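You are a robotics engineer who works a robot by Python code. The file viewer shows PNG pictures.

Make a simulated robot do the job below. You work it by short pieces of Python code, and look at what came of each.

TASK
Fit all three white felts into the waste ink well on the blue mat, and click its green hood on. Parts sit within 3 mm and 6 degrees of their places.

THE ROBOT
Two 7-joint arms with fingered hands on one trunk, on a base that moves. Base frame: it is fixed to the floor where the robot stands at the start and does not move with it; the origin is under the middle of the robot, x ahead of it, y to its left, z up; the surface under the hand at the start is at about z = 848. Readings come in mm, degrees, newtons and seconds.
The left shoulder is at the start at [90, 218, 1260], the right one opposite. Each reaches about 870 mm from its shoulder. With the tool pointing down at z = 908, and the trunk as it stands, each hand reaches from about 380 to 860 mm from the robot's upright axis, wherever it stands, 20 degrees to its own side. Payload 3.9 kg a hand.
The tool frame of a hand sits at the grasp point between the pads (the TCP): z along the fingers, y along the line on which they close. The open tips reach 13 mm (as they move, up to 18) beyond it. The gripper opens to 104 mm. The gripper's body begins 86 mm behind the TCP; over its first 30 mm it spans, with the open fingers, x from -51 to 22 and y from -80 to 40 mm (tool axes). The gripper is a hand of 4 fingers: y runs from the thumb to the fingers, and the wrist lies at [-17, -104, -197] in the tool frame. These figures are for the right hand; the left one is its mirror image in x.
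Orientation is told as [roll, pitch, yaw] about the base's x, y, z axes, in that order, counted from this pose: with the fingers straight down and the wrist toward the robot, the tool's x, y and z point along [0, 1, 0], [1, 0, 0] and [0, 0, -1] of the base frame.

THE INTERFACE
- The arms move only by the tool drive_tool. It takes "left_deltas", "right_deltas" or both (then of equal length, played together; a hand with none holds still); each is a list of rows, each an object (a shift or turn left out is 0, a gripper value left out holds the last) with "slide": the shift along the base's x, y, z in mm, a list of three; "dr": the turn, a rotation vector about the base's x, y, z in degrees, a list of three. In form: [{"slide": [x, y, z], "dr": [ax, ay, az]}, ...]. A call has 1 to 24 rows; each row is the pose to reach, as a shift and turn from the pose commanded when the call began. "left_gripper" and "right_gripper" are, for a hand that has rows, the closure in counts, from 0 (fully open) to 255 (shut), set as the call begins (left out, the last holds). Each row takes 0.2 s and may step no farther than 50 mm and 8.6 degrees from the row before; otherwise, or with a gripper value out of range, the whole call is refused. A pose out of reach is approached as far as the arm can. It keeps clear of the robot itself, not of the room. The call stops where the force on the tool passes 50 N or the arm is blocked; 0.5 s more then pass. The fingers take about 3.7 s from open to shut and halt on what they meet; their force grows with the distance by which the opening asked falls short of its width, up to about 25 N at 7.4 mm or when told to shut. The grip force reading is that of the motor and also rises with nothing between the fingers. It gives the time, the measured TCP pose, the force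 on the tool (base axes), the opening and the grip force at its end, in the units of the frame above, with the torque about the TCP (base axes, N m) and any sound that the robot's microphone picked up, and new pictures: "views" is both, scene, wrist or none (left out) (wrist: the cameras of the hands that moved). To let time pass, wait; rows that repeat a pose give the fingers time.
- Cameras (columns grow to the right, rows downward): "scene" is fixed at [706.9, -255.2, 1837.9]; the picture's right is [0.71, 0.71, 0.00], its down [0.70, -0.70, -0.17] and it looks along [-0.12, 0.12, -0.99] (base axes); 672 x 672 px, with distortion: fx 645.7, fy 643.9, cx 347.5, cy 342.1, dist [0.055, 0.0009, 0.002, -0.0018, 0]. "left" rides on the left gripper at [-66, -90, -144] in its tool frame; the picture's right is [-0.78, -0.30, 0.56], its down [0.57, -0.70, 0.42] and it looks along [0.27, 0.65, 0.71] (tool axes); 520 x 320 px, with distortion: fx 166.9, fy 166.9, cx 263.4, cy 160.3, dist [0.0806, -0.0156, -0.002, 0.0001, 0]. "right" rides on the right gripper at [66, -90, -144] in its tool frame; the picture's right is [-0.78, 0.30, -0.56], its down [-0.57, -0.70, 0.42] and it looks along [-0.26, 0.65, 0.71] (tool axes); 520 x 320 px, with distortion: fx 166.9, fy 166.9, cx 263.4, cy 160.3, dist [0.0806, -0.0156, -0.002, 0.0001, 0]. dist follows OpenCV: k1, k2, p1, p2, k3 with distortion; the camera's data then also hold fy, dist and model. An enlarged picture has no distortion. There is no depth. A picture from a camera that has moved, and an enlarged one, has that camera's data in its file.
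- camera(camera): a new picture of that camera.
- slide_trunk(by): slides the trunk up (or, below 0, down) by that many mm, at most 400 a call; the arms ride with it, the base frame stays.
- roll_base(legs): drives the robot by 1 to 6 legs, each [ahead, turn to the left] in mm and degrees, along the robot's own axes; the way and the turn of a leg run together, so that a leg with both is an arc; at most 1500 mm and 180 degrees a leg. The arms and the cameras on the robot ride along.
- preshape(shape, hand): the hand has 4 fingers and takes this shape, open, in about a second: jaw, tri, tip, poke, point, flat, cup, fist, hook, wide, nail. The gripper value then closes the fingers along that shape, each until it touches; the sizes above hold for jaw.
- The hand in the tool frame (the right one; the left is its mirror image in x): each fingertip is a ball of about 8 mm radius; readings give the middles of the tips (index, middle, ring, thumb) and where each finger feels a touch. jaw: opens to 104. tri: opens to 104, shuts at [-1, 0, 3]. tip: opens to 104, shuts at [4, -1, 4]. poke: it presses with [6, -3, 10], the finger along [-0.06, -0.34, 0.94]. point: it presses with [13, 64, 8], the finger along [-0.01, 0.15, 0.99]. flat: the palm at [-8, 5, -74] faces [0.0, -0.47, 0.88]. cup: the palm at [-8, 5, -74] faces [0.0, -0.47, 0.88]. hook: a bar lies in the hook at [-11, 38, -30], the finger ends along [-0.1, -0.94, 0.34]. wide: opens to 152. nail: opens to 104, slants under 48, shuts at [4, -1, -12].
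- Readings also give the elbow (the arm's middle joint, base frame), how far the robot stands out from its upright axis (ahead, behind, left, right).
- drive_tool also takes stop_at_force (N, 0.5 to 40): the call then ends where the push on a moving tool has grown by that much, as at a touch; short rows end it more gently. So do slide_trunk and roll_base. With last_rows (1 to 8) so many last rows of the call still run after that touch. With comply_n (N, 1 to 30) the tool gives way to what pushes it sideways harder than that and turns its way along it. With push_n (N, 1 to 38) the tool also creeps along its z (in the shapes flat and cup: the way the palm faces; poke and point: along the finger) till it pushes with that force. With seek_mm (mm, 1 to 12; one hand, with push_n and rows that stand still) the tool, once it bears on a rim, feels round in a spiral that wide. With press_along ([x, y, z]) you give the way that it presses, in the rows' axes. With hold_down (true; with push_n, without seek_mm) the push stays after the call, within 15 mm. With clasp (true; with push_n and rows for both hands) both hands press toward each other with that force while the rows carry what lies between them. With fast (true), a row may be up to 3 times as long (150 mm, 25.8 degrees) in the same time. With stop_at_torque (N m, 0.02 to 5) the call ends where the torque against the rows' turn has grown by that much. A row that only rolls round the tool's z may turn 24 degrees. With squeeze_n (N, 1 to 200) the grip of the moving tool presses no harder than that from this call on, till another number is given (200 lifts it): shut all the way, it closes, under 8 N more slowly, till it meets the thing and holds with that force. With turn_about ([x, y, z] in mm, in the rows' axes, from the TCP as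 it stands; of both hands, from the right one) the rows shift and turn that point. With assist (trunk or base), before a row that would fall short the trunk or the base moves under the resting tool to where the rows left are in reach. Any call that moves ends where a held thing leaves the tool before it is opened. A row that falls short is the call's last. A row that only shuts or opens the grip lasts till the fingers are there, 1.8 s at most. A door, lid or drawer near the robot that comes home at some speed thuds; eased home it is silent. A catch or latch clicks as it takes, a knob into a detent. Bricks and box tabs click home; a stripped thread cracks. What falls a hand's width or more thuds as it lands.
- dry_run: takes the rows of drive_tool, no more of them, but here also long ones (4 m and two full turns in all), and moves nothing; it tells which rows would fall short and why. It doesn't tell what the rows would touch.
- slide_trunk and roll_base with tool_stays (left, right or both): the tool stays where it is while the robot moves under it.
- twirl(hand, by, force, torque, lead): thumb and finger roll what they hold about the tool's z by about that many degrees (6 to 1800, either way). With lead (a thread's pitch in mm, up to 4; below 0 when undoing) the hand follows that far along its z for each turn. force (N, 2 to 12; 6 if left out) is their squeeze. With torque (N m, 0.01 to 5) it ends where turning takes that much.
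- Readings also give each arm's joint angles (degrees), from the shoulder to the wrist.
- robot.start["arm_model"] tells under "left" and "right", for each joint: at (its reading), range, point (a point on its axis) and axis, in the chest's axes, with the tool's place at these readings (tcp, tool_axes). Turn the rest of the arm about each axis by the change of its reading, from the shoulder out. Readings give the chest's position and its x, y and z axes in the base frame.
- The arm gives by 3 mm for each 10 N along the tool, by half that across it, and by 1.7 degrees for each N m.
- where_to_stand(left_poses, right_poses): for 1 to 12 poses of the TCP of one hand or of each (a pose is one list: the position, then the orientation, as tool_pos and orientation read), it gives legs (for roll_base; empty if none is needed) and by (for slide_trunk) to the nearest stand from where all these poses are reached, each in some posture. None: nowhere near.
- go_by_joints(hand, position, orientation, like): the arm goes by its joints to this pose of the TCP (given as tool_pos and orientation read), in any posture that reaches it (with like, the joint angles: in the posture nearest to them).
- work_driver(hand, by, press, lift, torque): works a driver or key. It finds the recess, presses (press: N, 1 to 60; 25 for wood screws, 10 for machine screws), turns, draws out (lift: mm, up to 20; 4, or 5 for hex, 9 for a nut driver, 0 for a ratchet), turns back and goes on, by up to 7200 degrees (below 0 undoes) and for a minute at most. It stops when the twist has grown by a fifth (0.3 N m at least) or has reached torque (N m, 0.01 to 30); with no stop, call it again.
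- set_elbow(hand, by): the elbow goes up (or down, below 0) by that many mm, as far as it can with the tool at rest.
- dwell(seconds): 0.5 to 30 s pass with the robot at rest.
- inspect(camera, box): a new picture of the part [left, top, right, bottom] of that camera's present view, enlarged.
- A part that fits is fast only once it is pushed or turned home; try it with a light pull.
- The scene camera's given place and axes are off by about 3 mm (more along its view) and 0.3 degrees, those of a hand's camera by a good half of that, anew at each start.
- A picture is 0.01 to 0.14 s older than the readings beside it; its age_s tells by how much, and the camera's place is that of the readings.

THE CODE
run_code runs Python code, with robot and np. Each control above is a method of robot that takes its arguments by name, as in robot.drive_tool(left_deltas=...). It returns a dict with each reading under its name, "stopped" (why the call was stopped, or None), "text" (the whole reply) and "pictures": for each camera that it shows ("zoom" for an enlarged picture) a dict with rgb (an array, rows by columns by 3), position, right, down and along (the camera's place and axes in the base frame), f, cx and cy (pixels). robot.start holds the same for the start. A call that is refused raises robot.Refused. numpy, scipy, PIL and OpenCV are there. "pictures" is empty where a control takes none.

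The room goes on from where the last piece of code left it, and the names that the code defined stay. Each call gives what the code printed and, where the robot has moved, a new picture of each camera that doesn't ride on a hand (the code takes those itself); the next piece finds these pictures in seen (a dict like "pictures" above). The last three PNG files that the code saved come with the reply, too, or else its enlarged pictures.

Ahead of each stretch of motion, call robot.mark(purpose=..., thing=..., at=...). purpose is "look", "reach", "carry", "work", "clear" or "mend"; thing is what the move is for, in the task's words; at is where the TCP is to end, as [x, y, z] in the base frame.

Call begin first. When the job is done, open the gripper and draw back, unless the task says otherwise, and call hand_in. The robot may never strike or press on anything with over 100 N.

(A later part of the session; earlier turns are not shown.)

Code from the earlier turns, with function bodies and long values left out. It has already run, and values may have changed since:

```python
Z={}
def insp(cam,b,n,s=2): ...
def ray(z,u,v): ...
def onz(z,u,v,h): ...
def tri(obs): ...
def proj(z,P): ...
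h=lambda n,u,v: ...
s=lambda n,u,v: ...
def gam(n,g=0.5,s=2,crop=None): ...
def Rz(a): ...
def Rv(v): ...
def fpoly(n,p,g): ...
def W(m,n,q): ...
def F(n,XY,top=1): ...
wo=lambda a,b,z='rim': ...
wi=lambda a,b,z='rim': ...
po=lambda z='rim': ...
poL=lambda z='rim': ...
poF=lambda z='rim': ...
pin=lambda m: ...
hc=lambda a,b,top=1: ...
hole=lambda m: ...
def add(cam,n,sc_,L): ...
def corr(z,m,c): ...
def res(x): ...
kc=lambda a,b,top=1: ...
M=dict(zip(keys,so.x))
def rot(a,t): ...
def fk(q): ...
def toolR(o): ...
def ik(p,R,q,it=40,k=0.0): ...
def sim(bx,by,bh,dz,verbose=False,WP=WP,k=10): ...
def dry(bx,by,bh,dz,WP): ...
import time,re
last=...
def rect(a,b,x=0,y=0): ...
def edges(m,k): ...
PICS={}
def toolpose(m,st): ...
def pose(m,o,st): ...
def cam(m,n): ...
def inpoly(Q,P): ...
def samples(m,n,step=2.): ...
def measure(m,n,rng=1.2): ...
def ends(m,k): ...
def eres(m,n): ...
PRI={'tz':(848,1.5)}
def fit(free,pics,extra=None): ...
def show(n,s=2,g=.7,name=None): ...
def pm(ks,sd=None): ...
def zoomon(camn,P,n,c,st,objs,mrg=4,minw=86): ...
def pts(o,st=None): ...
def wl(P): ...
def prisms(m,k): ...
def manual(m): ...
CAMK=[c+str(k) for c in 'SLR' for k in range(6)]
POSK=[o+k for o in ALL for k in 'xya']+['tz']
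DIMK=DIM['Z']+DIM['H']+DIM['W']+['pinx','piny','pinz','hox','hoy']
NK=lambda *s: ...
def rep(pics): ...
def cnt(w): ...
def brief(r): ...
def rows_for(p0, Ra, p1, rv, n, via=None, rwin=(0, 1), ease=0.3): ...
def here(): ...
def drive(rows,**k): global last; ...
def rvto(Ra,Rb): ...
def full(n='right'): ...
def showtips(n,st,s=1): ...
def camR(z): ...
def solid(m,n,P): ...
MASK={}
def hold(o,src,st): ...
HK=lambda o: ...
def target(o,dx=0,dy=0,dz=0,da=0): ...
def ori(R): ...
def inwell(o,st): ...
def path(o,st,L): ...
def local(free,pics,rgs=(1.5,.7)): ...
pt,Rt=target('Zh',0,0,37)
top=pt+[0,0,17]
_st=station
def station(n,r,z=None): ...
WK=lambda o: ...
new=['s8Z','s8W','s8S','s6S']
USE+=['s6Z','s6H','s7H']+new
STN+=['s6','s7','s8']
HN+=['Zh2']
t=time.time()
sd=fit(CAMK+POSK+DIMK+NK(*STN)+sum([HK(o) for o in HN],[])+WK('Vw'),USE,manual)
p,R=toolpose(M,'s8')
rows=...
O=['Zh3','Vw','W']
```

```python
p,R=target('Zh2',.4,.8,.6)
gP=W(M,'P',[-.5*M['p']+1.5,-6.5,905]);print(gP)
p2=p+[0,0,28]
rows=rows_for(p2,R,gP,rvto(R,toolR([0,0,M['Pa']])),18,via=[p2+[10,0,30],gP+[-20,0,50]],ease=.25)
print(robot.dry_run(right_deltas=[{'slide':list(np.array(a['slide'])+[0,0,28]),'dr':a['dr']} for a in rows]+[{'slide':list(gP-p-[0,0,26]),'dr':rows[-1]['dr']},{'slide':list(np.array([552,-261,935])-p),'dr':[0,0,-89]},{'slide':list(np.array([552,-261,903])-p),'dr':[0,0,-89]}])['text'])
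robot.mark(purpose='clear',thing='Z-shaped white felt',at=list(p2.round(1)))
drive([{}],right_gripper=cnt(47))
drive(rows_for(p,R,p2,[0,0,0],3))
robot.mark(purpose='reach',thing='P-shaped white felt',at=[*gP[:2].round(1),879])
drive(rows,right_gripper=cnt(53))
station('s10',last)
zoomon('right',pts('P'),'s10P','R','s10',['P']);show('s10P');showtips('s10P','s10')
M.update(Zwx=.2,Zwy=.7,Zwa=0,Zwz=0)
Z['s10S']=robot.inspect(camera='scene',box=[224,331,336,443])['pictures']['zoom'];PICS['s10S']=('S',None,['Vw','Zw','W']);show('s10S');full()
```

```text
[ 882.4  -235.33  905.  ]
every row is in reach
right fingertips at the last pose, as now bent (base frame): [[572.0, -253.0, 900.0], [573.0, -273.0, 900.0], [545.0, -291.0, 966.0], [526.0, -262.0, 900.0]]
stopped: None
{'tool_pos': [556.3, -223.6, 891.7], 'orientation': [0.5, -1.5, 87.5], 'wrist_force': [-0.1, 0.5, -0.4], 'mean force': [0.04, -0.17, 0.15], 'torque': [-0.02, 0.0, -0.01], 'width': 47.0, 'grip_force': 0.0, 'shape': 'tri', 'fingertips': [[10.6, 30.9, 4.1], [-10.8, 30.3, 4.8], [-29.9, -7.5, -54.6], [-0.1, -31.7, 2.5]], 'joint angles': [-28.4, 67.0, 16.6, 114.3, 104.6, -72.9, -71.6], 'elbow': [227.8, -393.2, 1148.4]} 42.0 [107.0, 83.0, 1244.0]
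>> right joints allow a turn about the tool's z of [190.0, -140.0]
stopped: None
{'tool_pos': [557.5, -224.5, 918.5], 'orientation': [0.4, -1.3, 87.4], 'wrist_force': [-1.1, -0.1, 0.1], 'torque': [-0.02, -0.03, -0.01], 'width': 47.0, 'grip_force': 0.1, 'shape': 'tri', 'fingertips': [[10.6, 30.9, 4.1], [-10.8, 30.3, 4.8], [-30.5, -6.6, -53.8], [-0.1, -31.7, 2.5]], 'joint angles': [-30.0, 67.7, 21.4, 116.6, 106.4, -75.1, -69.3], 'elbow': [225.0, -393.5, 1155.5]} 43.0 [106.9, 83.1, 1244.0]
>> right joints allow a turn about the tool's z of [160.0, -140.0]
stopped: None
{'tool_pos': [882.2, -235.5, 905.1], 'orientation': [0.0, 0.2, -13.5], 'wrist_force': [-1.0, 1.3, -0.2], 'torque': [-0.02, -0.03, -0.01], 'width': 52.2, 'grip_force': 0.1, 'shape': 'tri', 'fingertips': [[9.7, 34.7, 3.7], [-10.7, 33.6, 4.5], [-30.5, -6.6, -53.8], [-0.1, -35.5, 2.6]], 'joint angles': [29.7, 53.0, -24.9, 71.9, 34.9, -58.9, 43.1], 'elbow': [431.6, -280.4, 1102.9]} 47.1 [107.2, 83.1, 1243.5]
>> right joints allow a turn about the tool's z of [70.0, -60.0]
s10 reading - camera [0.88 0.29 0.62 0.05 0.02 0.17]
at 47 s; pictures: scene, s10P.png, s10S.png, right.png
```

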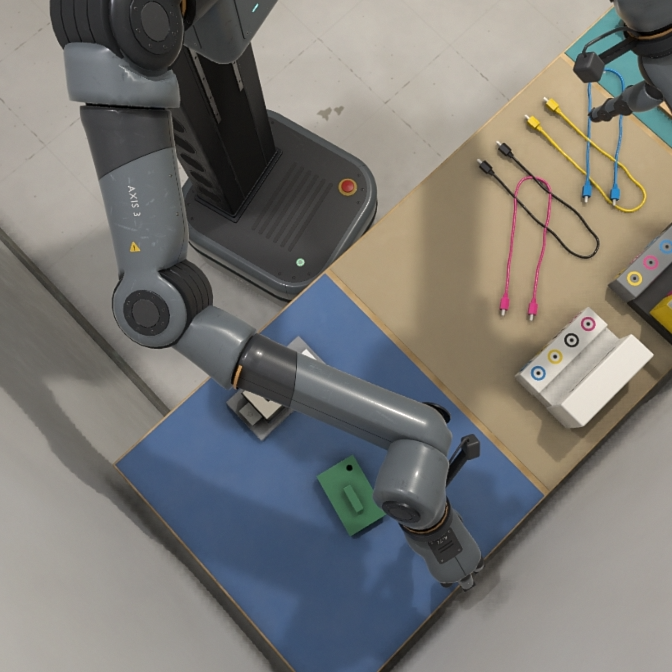

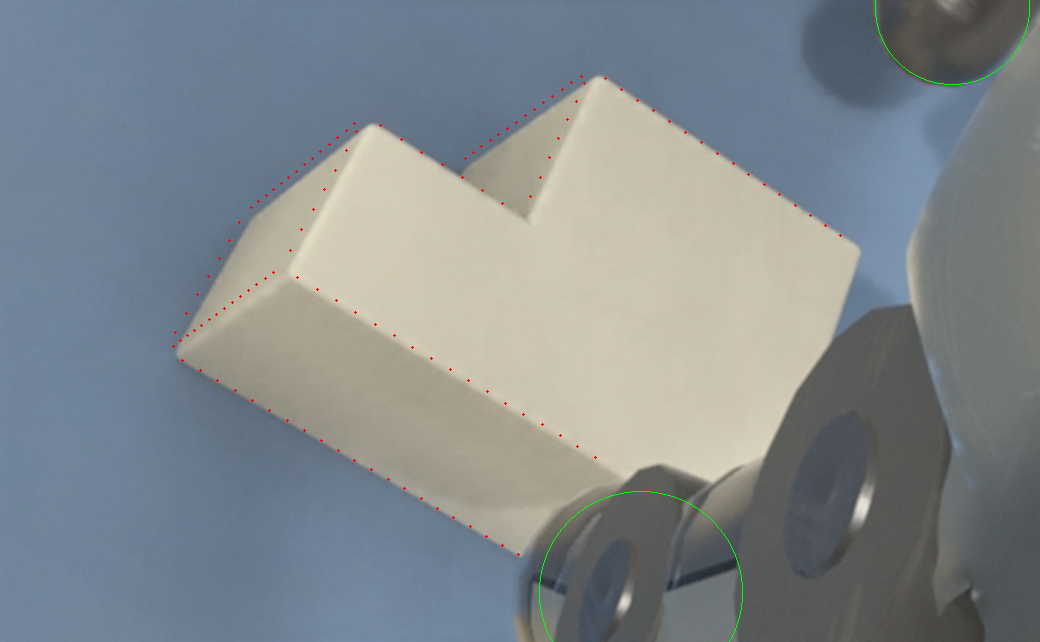

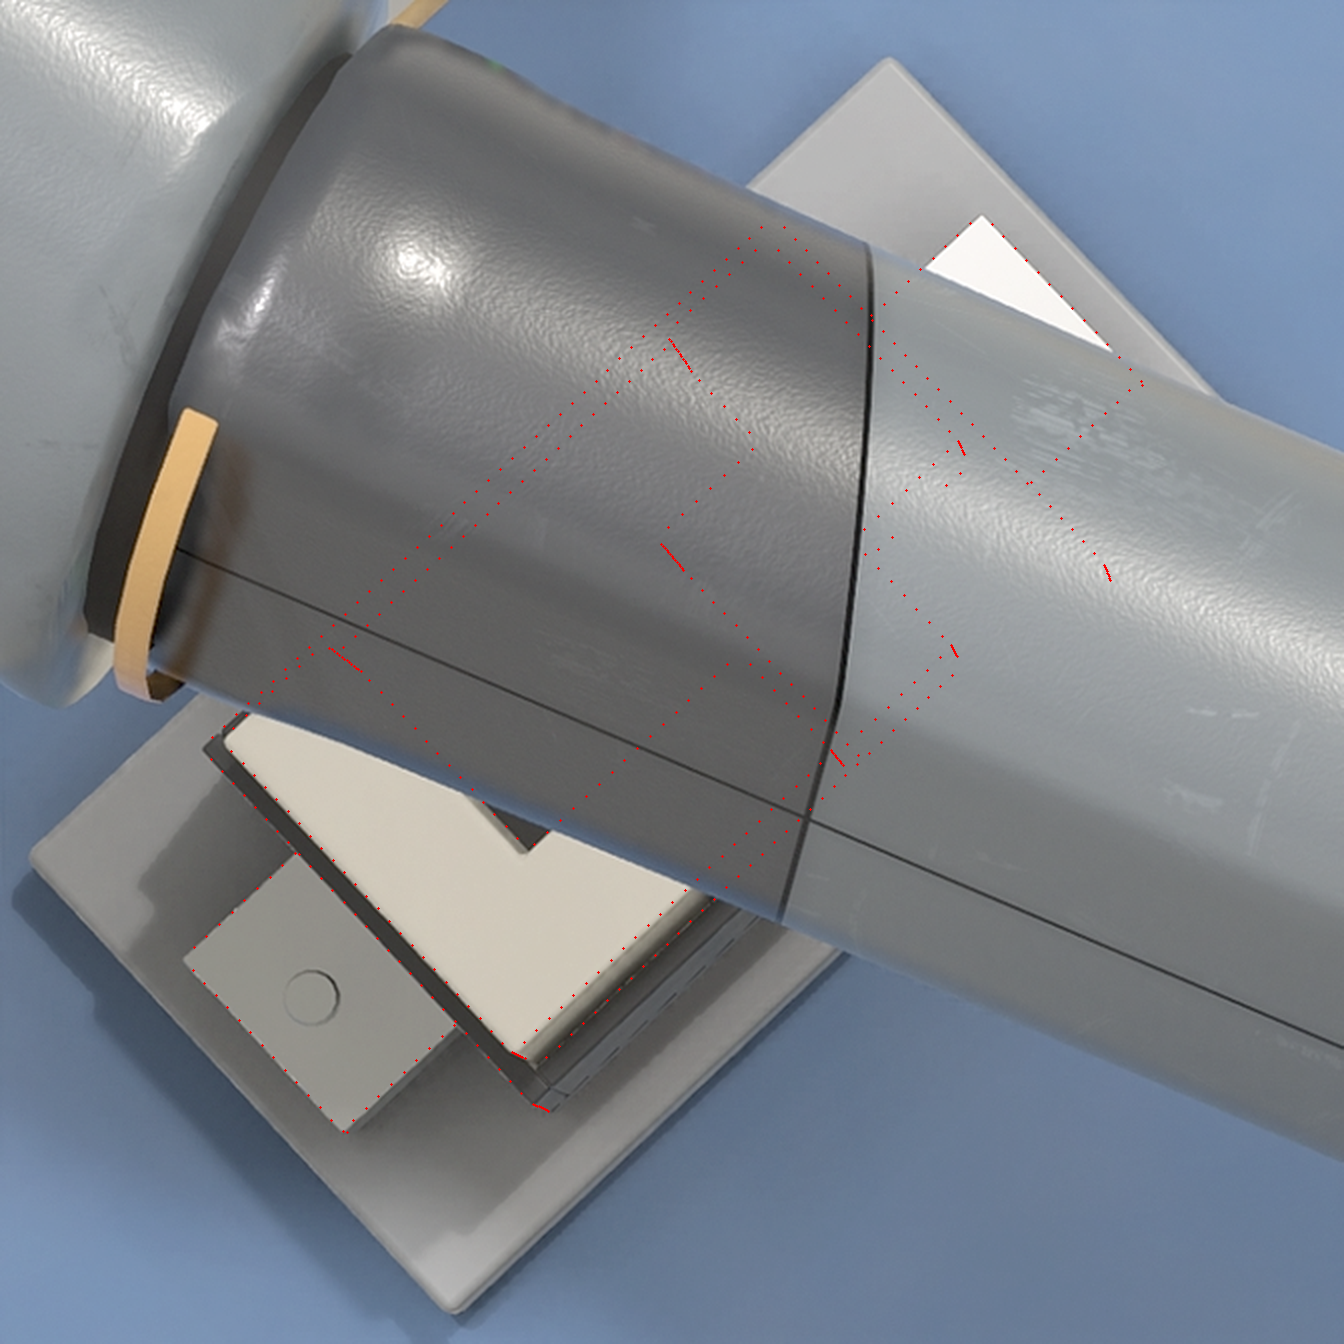

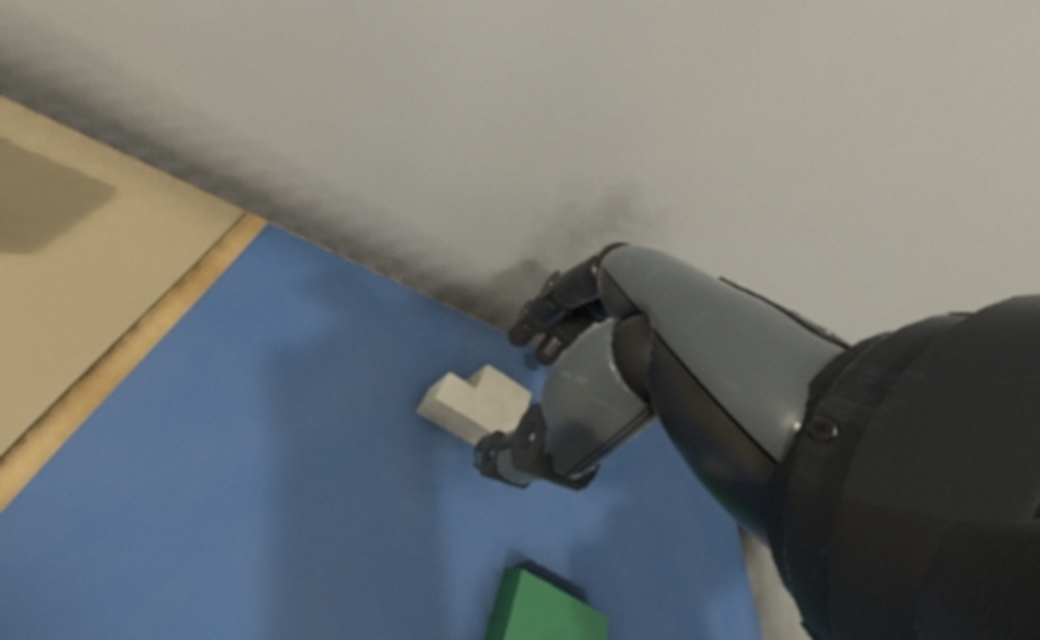

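```python
Z['s10H']=robot.inspect(camera='right',box=[230,267,316,320])['pictures']['zoom'];PICS['s10H']=('R','s10',['H'])
local(NK('s10'),['s10P','s10H'])
p,R=toolpose(M,'s10');g=W(M,'P',[-.5*M['p']+1.5,-6.5,M['tz']+M['H']+.1]);print(p,g)
drive(rows_for(p,R,g,rvto(R,toolR([0,0,M['Pa']])),6,via=[g+[0,0,12]]),stop_at_force=5)
if not last['stopped']:
    drive([{}],right_gripper=255,squeeze_n=10)
station('s11',last);hold('Ph','P','s11')
zoomon('right',pts('P'),'s11P','R','s11',['Ph'])
Z['s11H']=robot.inspect(camera='right',box=[235,260,335,320])['pictures']['zoom'];PICS['s11H']=('R','s11',['H'])
local(NK('s11'),['s11H'],(2,.7));hold('Ph','P','s11');print(toolpose(M,'s11')[0])
local(HK('Ph'),['s11P'],(2,.7));show('s11P');showtips('s11P','s11')
```

```text
{'ns10_0': (0.87, 0.09), 'ns10_1': (0.85, 0.09), 'ns10_2': (-0.04, 0.17), 'ns10_3': (0.03, 0.06), 'ns10_4': (0.02, 0.06), 'ns10_5': (0.09, 0.05)}
{'s10P': {'P': (121, 0.06)}, 's10H': {'H': (67, 0.05)}}
[ 882.19 -234.93  904.45] [ 882.4  -235.33  879.64]
stopped: None
{'tool_pos': [881.3, -235.4, 880.5], 'orientation': [0.0, 0.2, -13.5], 'wrist_force': [0.2, -0.7, 0.0], 'torque': [-0.02, -0.03, 0.04], 'width': 52.2, 'grip_force': 0.0, 'shape': 'tri', 'fingertips': [[9.7, 34.7, 3.7], [-10.7, 33.6, 4.5], [-30.5, -6.6, -53.8], [-0.1, -35.5, 2.6]], 'joint angles': [29.3, 51.2, -25.9, 68.9, 33.6, -55.9, 43.1], 'elbow': [427.9, -270.0, 1096.5]} 48.7 [107.1, 83.1, 1243.5]
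>> right joints allow a turn about the tool's z of [70.0, -60.0]
stopped: None
{'tool_pos': [881.5, -235.6, 880.8], 'orientation': [0.0, 0.1, -13.5], 'wrist_force': [0.1, -1.0, 0.1], 'mean force': [-0.05, 0.01, 0.29], 'torque': [0.03, -0.04, 0.0], 'width': 30.9, 'grip_force': 10.1, 'shape': 'tri', 'fingertips': [[8.6, 20.8, 3.5], [-11.3, 21.4, 2.8], [-29.4, -7.6, -59.6], [-0.9, -24.6, 2.3]], 'touch': [[8.8, 16.1, 4.7], [-11.4, 16.1, 2.4], None, [0.4, -18.6, 1.5]], 'joint angles': [29.4, 51.2, -25.9, 68.8, 33.6, -55.9, 43.0], 'elbow': [427.9, -270.0, 1096.5]} 50.4 [107.1, 83.1, 1243.5]
>> right joints allow a turn about the tool's z of [70.0, -60.0]
s11 reading - camera [0.64 0.27 0.46 0.06 0.   0.09]
{'ns11_0': (1.31, 0.09), 'ns11_1': (-0.09, 0.41), 'ns11_2': (0.45, 0.48), 'ns11_3': (0.03, 0.07), 'ns11_4': (0.0, 0.07), 'ns11_5': (0.06, 0.06)}
{'s11H': {'H': (61, 0.05)}}
[ 882.18 -235.96  880.79]
{'Ph_0': (0.05, 0.14), 'Ph_1': (-0.7, 0.29), 'Ph_2': (-1.33, 0.43), 'Ph_3': (-0.44, 0.32), 'Ph_4': (-0.39, 0.3), 'Ph_5': (-0.99, 0.21)}
{'s11P': {'Ph': (111, 0.04)}}
at 50 s; pictures: scene, s11P.png
```

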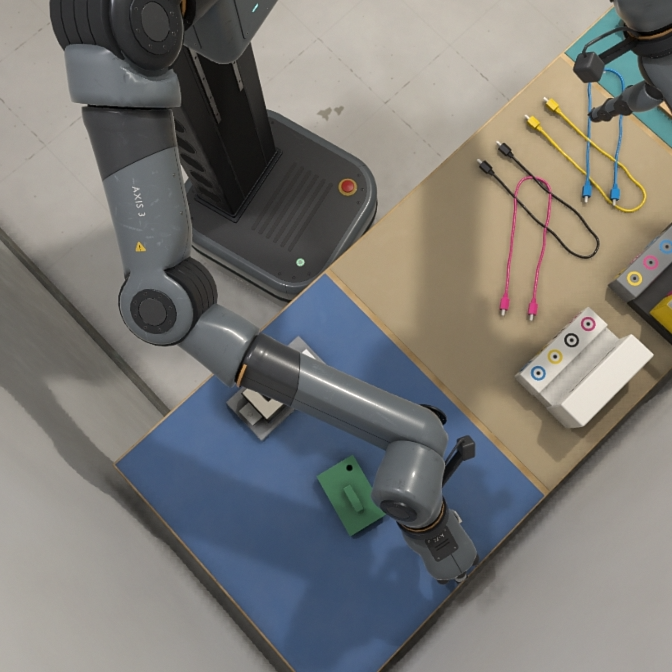

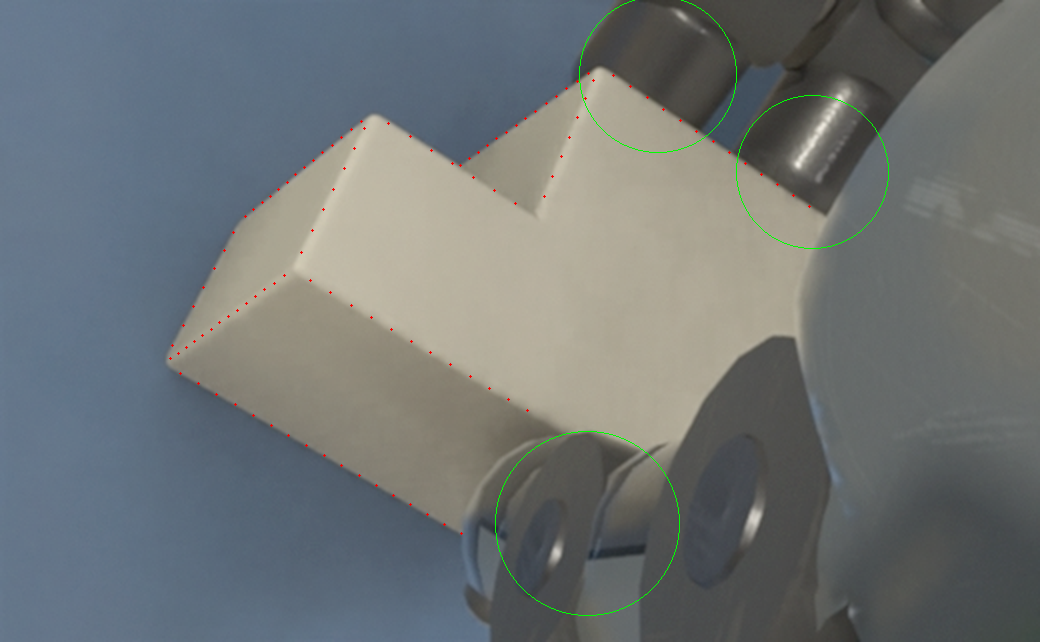

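```python
p,R=toolpose(M,'s11');pt,Rt=target('Ph',-1.5,0,37);print(pt,ori(Rt))
rows=rows_for(p,R,pt,rvto(R,Rt),20,via=[p+[0,0,70],p+[-10,-5,85],pt+[40,-12,35],pt+[0,0,30]],rwin=(.15,.9))
for a in rows: print(np.array(a['slide'])+p)
d=robot.dry_run(right_deltas=rows);print(d['text'])
if 'every row' in d['text']:
    robot.mark(purpose='carry',thing='P-shaped white felt into the waste ink well',at=list(target('Ph',0,0,12)[0].round(1)))
    drive(rows)
    station('s12',last);hold('Ph2','Ph','s12')
    O=['Ph2','Zw','Vw','W']
    zoomon('right',pts('Ph2','s12'),'s12P','R','s12',O)
    zoomon('right',pts('W'),'s12W','R','s12',O)
    Z['s12S']=robot.inspect(camera='scene',box=[224,331,336,443])['pictures']['zoom'];PICS['s12S']=('S','s12',O)
    show('s12P');show('s12W');show('s12S')
```

```text
[ 552.72 -261.23  929.01] [ 0.35  0.53 -2.17]
[ 882.17 -235.96  883.08]
[ 882.05 -236.    889.93]
[ 881.11 -236.22  901.3 ]
[ 876.51 -237.05  916.51]
[ 863.07 -239.06  931.67]
[ 840.7  -241.99  942.54]
[ 814.35 -245.11  949.33]
[ 787.43 -248.05  953.5 ]
[ 760.28 -250.8   956.16]
[ 733.04 -253.35  957.78]
[ 705.74 -255.7   958.58]
[ 678.41 -257.82  958.67]
[ 651.07 -259.68  958.03]
[ 623.75 -261.19  956.5 ]
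[ 598.78 -262.16  953.93]
[ 578.56 -262.48  950.25]
[ 563.49 -262.22  945.02]
[ 554.89 -261.59  937.76]
[ 552.83 -261.26  931.29]
[ 552.72 -261.23  929.01]
every row is in reach
right fingertips at the last pose, as now bent (base frame): [[574.0, -253.0, 925.0], [575.0, -273.0, 926.0], [545.0, -291.0, 988.0], [528.0, -260.0, 927.0]]
stopped: None
{'tool_pos': [552.6, -261.5, 929.5], 'orientation': [0.6, 0.5, -2.1], 'wrist_force': [-0.7, 0.0, 0.7], 'torque': [0.0, -0.02, 0.03], 'width': 29.4, 'grip_force': 10.1, 'shape': 'tri', 'fingertips': [[8.6, 20.8, 3.5], [-11.3, 22.4, 4.5], [-30.0, -4.3, -64.3], [1.0, -25.3, 3.1]], 'touch': [[9.6, 16.1, 4.4], [-11.2, 16.0, 3.6], None, [0.1, -18.4, 2.4]], 'joint angles': [-51.6, 53.2, 21.3, 140.1, 33.8, -55.0, 38.7], 'elbow': [115.5, -369.4, 1147.5]} 54.7 [107.2, 82.1, 1242.8]
>> right joints allow a turn about the tool's z of [70.0, -220.0]
s12 reading - camera [-0.54  1.28  2.18  0.16 -0.   -0.02]
at 55 s; pictures: scene, s12P.png, s12W.png, s12S.png
```

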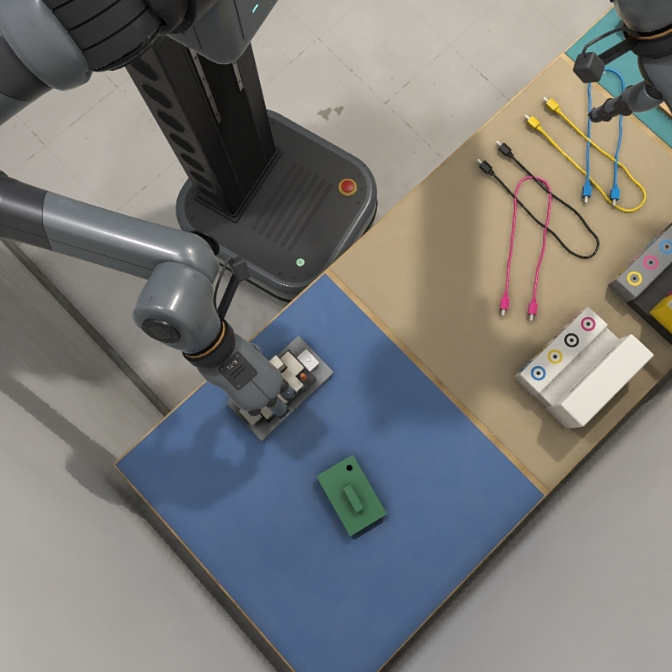

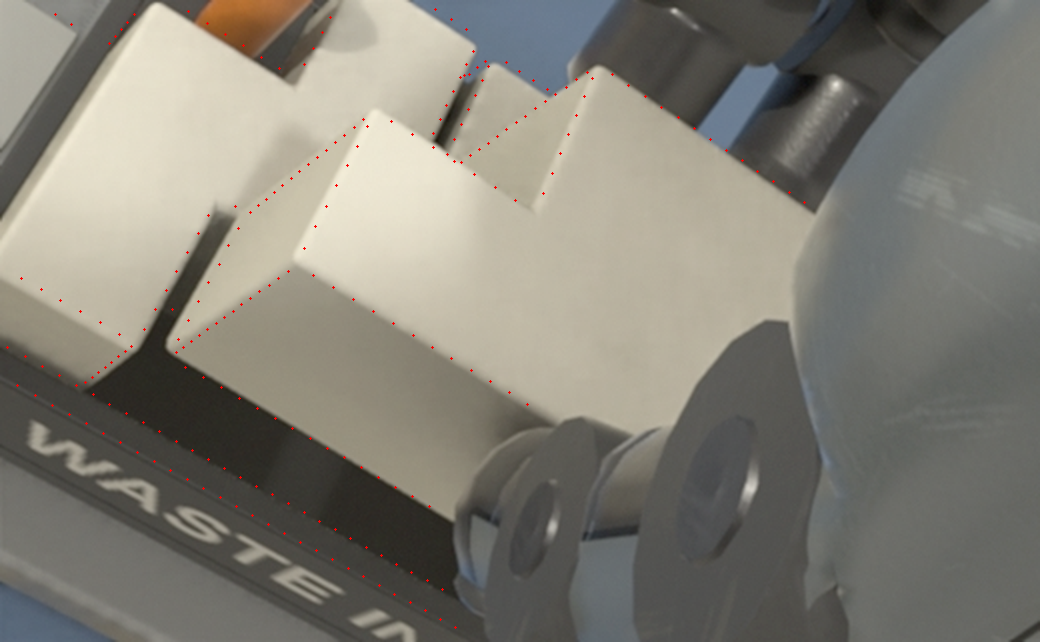

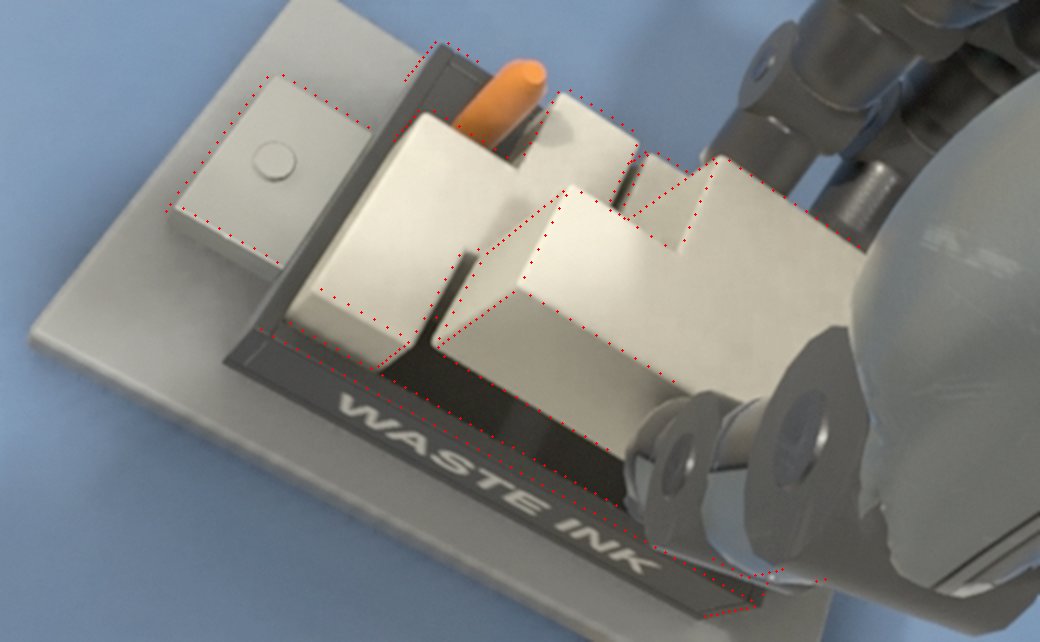

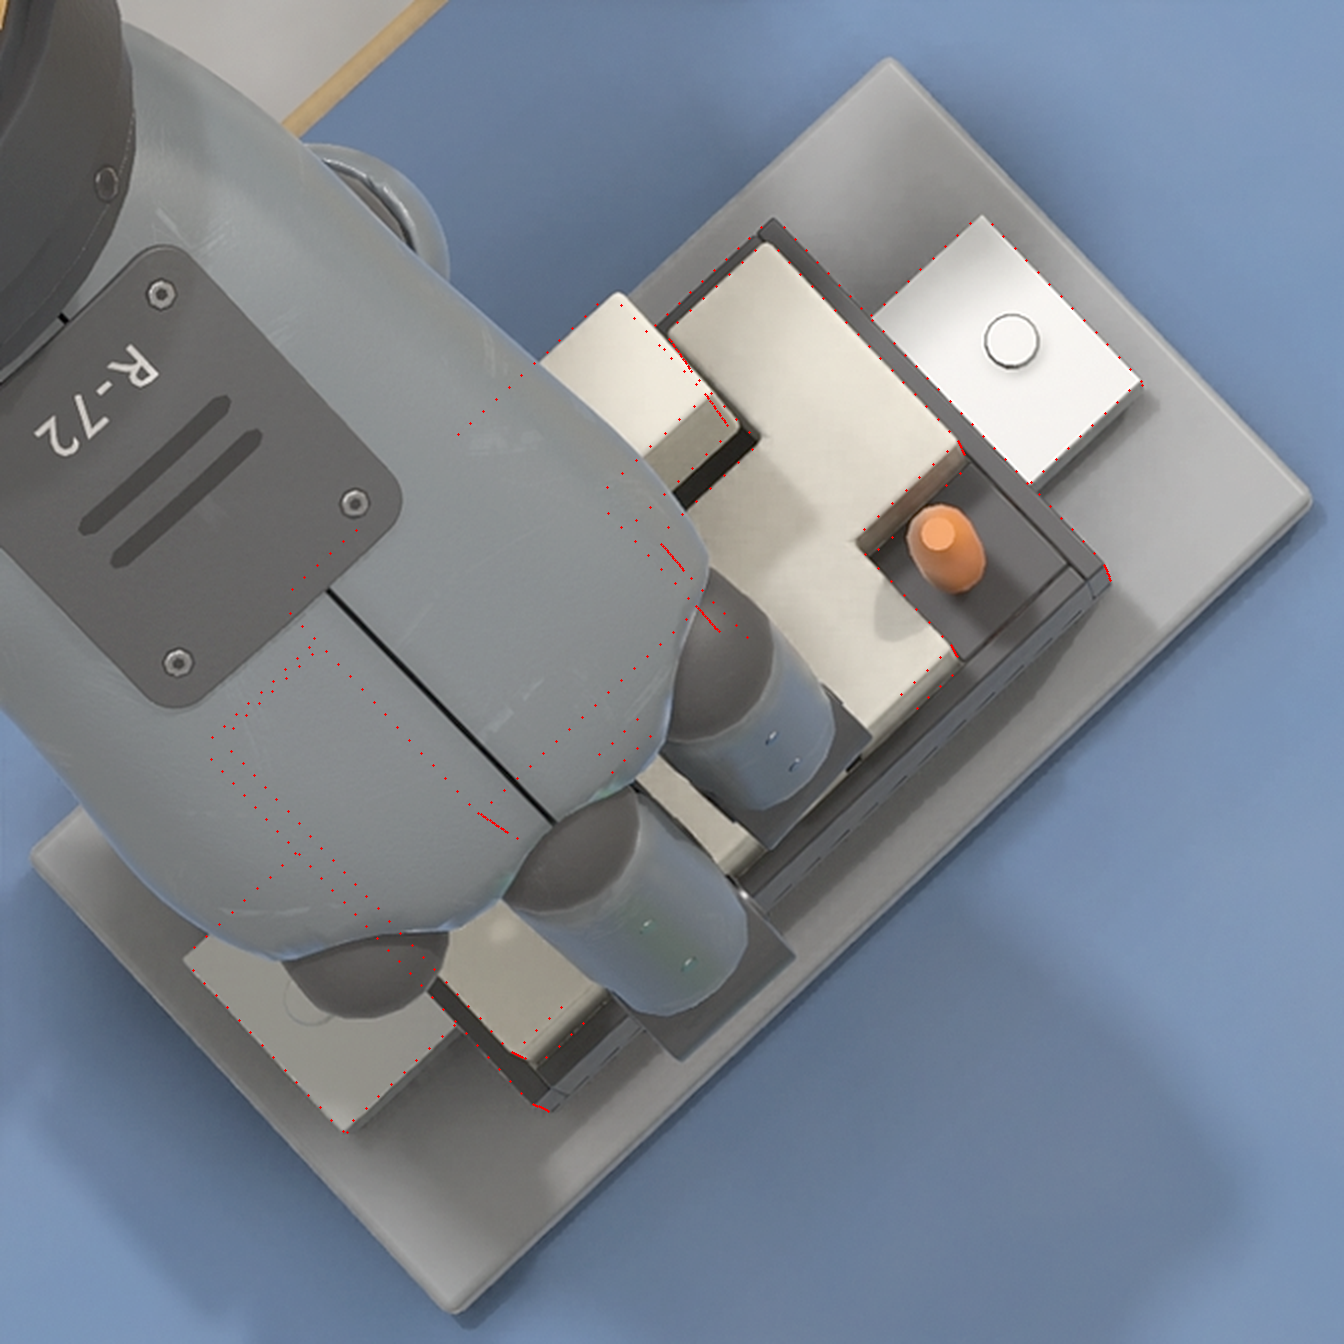

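```python
MASK['s12S']=[[(540,355),(780,180),(1000,180),(1200,400),(1150,620),(880,790),(870,725),(715,560),(690,505)],[(500,905),(610,1000),(640,1030),(350,1160),(160,960),(210,935),(290,990),(420,1010),(450,935)]]
MASK['s10S']=[[(200,710),(760,925),(350,1160),(160,960)]]
new=['s12P','s12W','s12S','s10S']
local(NK('s12')+HK('Ph2')+WK('Vw')+WK('Zw'),new+['s8W','s8S','s6S'],(1.4,.6))
USE+=['s10P','s10H']+new;STN+=['s10','s12'];HN+=['Ph2']
sd=fit(CAMK+POSK+DIMK+NK(*STN)+sum([HK(o) for o in HN],[])+WK('Vw')+WK('Zw'),USE,manual)
pm(CAMK+POSK+DIMK+NK('s12')+HK('Ph2')+WK('Vw')+WK('Zw'),sd);rep(new)
inwell('Ph2','s12');inwell('Zw','s12');inwell('Vw','s12');p,R=toolpose(M,'s12');print(p,ori(R))
show('s12P');show('s12W')
```

```text
{'ns12_0': (-0.35, 0.09), 'ns12_1': (1.18, 0.07), 'ns12_2': (2.06, 0.21), 'ns12_3': (0.12, 0.06), 'ns12_4': (-0.02, 0.06), 'ns12_5': (-0.04, 0.05), 'Ph2_0': (0.26, 0.08), 'Ph2_1': (-0.16, 0.18), 'Ph2_2': (0.29, 0.25), 'Ph2_3': (-0.34, 0.22), 'Ph2_4': (0.67, 0.21), 'Ph2_5': (0.7, 0.17), 'Vwx': (-0.48, 0.08), 'Vwy': (-0.78, 0.04), 'Vwa': (0.02, 0.1), 'Vwz': (-0.36, 0.17), 'Zwx': (0.01, 0.09), 'Zwy': (0.62, 0.04), 'Zwa': (-0.09, 0.11), 'Zwz': (-0.53, 0.16)}
{'s12P': {'Ph2': (105, 0.06), 'Zw': (50, 0.04), 'Vw': (12, 0.24), 'W': (52, 0.11)}, 's12W': {'Ph2': (104, 0.08), 'Zw': (56, 0.06), 'Vw': (12, 0.1), 'W': (103, 0.1)}, 's12S': {'Ph2': (30, 0.06), 'Zw': (63, 0.04), 'Vw': (18, 0.06), 'W': (124, 0.07)}, 's10S': {'Vw': (44, 0.06), 'W': (69, 0.07)}, 's8W': {'Zh2': (63, 0.14), 'Vw': (99, 0.08), 'W': (111, 0.13)}, 's8S': {'Zh2': (10, 0.09), 'Vw': (26, 0.04), 'W': (45, 0.09)}, 's6S': {'Vw': (9, 0.05), 'W': (142, 0.11)}}
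{'S0': (-4.61, 1.15), 'S1': (-1.29, 1.14), 'S2': (-1.11, 1.16), 'S3': (0.25, 0.07), 'S4': (-0.12, 0.07), 'S5': (0.03, 0.07), 'L0': (1.96, 0.49), 'L1': (-2.02, 0.46), 'L2': (-2.02, 0.73), 'L3': (0.01, 0.03), 'L4': (0.0, 0.04), 'L5': (0.01, 0.07), 'R0': (-0.53, 0.32), 'R1': (-0.98, 0.32), 'R2': (-1.51, 0.62), 'R3': (-0.25, 0.05), 'R4': (0.05, 0.05), 'R5': (-0.01, 0.07), 'Wx': (561.21, 0.27), 'Wy': (-254.27, 0.28), 'Wa': (-1.2, 0.07), 'Zx': (739.72, 0.27), 'Zy': (-224.24, 0.26), 'Za': (15.86, 0.1), 'Px': (891.12, 0.36), 'Py': (-230.91, 0.36), 'Pa': (-13.51, 0.12), 'Vx': (770.5, 0.32), 'Vy': (-433.66, 0.32), 'Va': (161.38, 0.12), 'Hx': (750.28, 0.26), 'Hy': (-289.92, 0.25), 'Ha': (75.36, 0.08), 'tz': (847.79, 0.64), 'p': (17.95, 0.03), 'g': (0.41, 0.02), 'H': (31.79, 0.09), 'HW': (31.02, 0.04), 'HL': (48.96, 0.07), 'HH': (17.87, 0.1), 'kW': (6.16, 0.05), 'kL': (19.59, 0.12), 'kx': (0.52, 0.05), 'ky': (-5.27, 0.12), 'kH': (10.66, 0.17), 'WW': (30.43, 0.04), 'WL': (48.39, 0.06), 't': (3.13, 0.03), 'ty': (3.23, 0.04), 'plate': (856.63, 0.73), 'rim': (877.49, 0.63), 'flo': (860.34, 0.65), 'pox': (9.49, 0.06), 'poy': (27.2, 0.06), 'tabw': (14.87, 0.04), 'tabl': (68.49, 0.08), 'tabz': (863.7, 0.64), 'pinx': (17.0, 0.12), 'piny': (35.06, 0.14), 'pinz': (906.0, 0.72), 'hox': (16.91, 0.16), 'hoy': (35.01, 0.19), 'ns12_0': (-0.35, 0.33), 'ns12_1': (1.02, 0.35), 'ns12_2': (1.95, 0.31), 'ns12_3': (0.11, 0.06), 'ns12_4': (-0.02, 0.07), 'ns12_5': (-0.03, 0.05), 'Ph2_0': (0.33, 0.25), 'Ph2_1': (-0.15, 0.29), 'Ph2_2': (0.26, 0.64), 'Ph2_3': (-0.35, 0.23), 'Ph2_4': (0.68, 0.22), 'Ph2_5': (0.72, 0.19), 'Vwx': (-0.46, 0.08), 'Vwy': (-0.78, 0.05), 'Vwa': (0.01, 0.1), 'Vwz': (-0.49, 0.24), 'Zwx': (-0.0, 0.09), 'Zwy': (0.62, 0.06), 'Zwa': (-0.1, 0.12), 'Zwz': (-0.56, 0.23)}
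{'s12P': {'Ph2': (105, 0.06), 'Zw': (50, 0.04), 'Vw': (12, 0.23), 'W': (52, 0.1)}, 's12W': {'Ph2': (104, 0.08), 'Zw': (56, 0.06), 'Vw': (12, 0.09), 'W': (103, 0.08)}, 's12S': {'Ph2': (30, 0.07), 'Zw': (63, 0.02), 'Vw': (18, 0.05), 'W': (124, 0.07)}, 's10S': {'Vw': (44, 0.05), 'W': (69, 0.07)}}
Ph2 in well frame [ -1.23   0.28 897.48] [ 0.87 -0.41 -0.67]
    [-26.52  26.52] [-27.44  27.11 897.7 ]
    [-26.52 -26.52] [-28.06 -25.93 896.89]
    [  8.57 -26.52] [  7.03 -26.34 897.14]
    [8.57 8.57] [  7.44   8.75 897.67]
    [-9.39  8.57] [-10.52   8.96 897.54]
    [-9.39 26.52] [-10.31  26.91 897.82]
Zw in well frame [ -0.     0.62 859.78] [ 0.   0.  -0.1]
    [-26.52  44.48] [-26.45  45.15 859.78]
    [-26.52  27.34] [-26.48  28.01 859.78]
    [-8.57 27.34] [ -8.52  27.98 859.78]
    [-8.57  9.39] [ -8.55  10.02 859.78]
    [26.52  9.39] [ 26.54   9.96 859.78]
    [26.52 26.52] [ 26.57  27.1  859.78]
    [ 8.57 26.52] [  8.61  27.13 859.78]
    [ 8.57 44.48] [  8.65  45.09 859.78]
Vw in well frame [ -0.46  -0.78 859.85] [0.   0.   0.01]
    [-26.52 -27.34] [-26.98 -28.12 859.85]
    [-26.52 -44.48] [-26.97 -45.26 859.85]
    [ 26.52 -44.48] [ 26.07 -45.25 859.85]
    [26.52  8.57] [ 26.07   7.79 859.85]
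    [9.39 8.57] [  8.93   7.79 859.85]
    [  9.39 -27.34] [  8.93 -28.12 859.85]
[ 552.78 -261.76  929.26] [ 0.55  0.48 -2.11]
at 55 s; pictures: s12P.png, s12W.png
```

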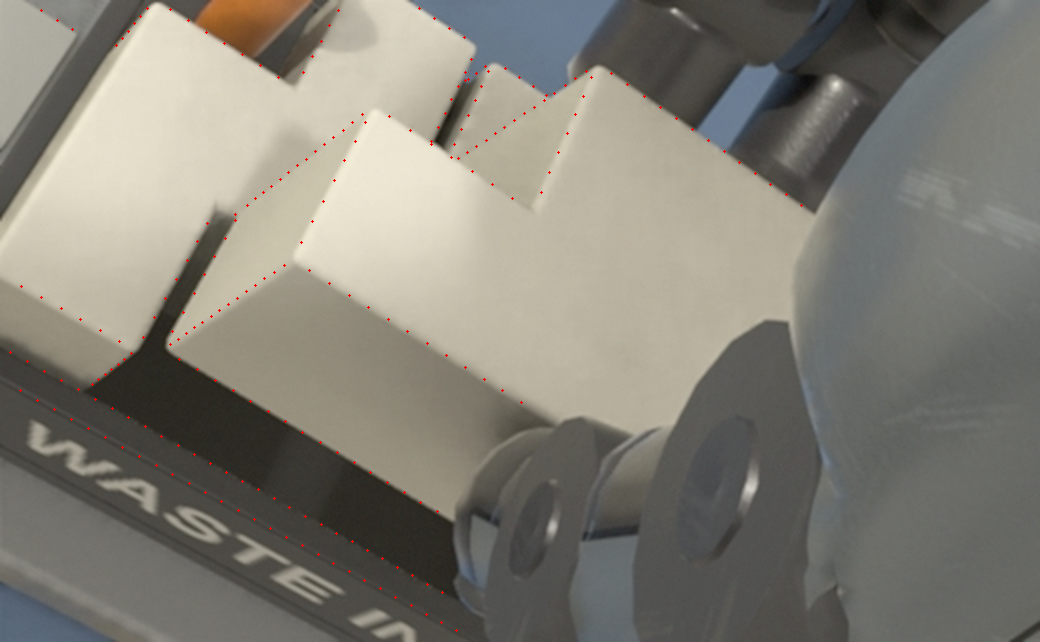

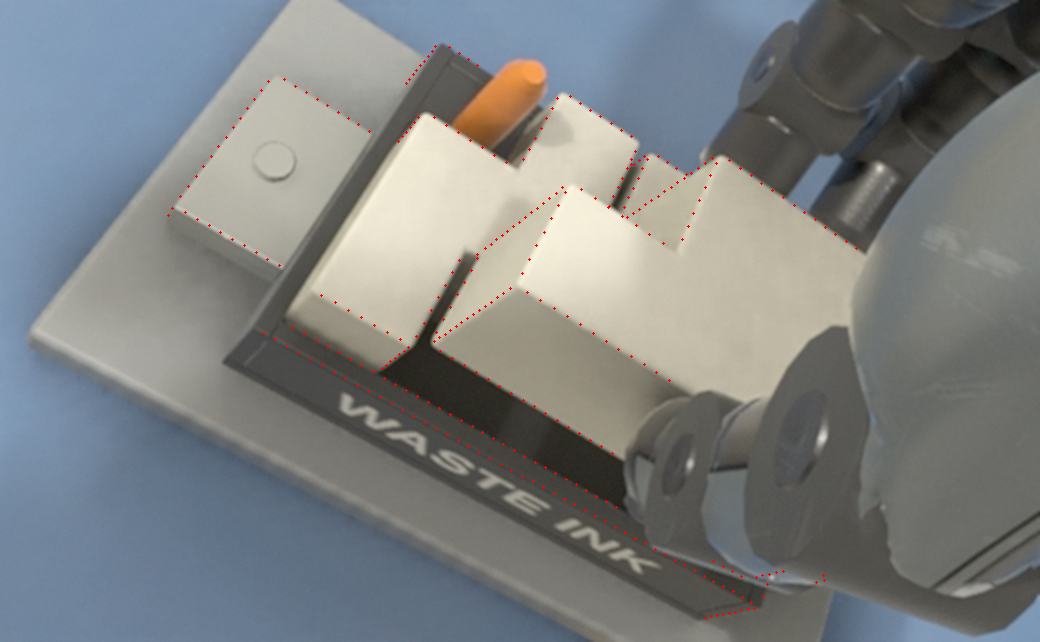

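```python
rows=path('Ph2','s12',[(-1.2,-.1,35),(-1.2,-.1,33),(-1.2,-.1,30.5),(-1.1,-.1,28),(-.6,-.1,25),(.1,-.1,22),(.5,-.1,20),(.5,-.1,18),(.5,-.1,16.5),(.4,-.1,15),(.3,-.1,13.8),(.3,-.1,12.8),(.3,-.1,12)])
drive(rows,stop_at_force=3.5)
station('s13',last);hold('Ph3','Ph2','s13')
O=['Ph3','Zw','Vw','W']
zoomon('right',pts('W'),'s13W','R','s13',O)
Z['s13S']=robot.inspect(camera='scene',box=[224,331,336,443])['pictures']['zoom'];PICS['s13S']=('S','s13',O)
local(NK('s13')+HK('Ph3'),['s13W'])
show('s13W');show('s13S');inwell('Ph3','s13')
```

```text
stopped: stopped in row 12 (right hand): the force on the tool changed by as much as was asked; the commanded pose now lies on the row's line, as far along as the tool got
{'tool_pos': [555.3, -261.4, 908.1], 'orientation': [-0.5, 0.6, -1.5], 'wrist_force': [-0.7, 0.2, 1.0], 'torque': [0.01, 0.01, 0.01], 'width': 29.4, 'grip_force': 10.1, 'shape': 'tri', 'fingertips': [[8.6, 20.8, 3.5], [-11.3, 22.4, 4.5], [-30.0, -4.3, -64.3], [1.0, -25.3, 3.1]], 'touch': [[8.9, 15.6, 5.1], [-10.8, 16.0, 3.1], None, [0.2, -19.2, 3.0]], 'joint angles': [-49.7, 52.8, 16.5, 137.5, 29.5, -53.4, 39.0], 'elbow': [113.8, -369.4, 1135.2]} 57.7 [106.9, 82.3, 1242.8]
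>> right joints allow a turn about the tool's z of [70.0, -220.0]
>> stopped in row 12 (right hand) the force on the tool changed by as much as was asked; the commanded pose now lies on the row's line, as far along as the tool got
s13 reading - camera [ 1.13  0.    1.   -0.01  0.05  0.05]
{'ns13_0': (0.29, 0.11), 'ns13_1': (0.25, 0.07), 'ns13_2': (0.12, 0.2), 'ns13_3': (0.04, 0.06), 'ns13_4': (0.0, 0.07), 'ns13_5': (0.02, 0.06), 'Ph3_0': (0.09, 0.19), 'Ph3_1': (-0.04, 0.37), 'Ph3_2': (-0.23, 0.5), 'Ph3_3': (-0.25, 0.35), 'Ph3_4': (-0.42, 0.67), 'Ph3_5': (0.35, 0.38)}
{'s13W': {'Ph3': (72, 0.03), 'Zw': (60, 0.07), 'Vw': (5, 0.14), 'W': (76, 0.1)}}
Ph3 in well frame [  0.44   0.26 875.51] [-0.55 -0.58 -0.41]
    [-26.52  26.52] [-25.89  26.97 874.98]
    [-26.52 -26.52] [-26.27 -26.07 875.49]
    [  8.57 -26.52] [  8.82 -26.32 875.85]
    [8.57 8.57] [  9.07   8.77 875.51]
    [-9.39  8.57] [ -8.88   8.89 875.33]
    [-9.39 26.52] [ -8.75  26.85 875.15]
at 58 s; pictures: scene, s13W.png, s13S.png
```

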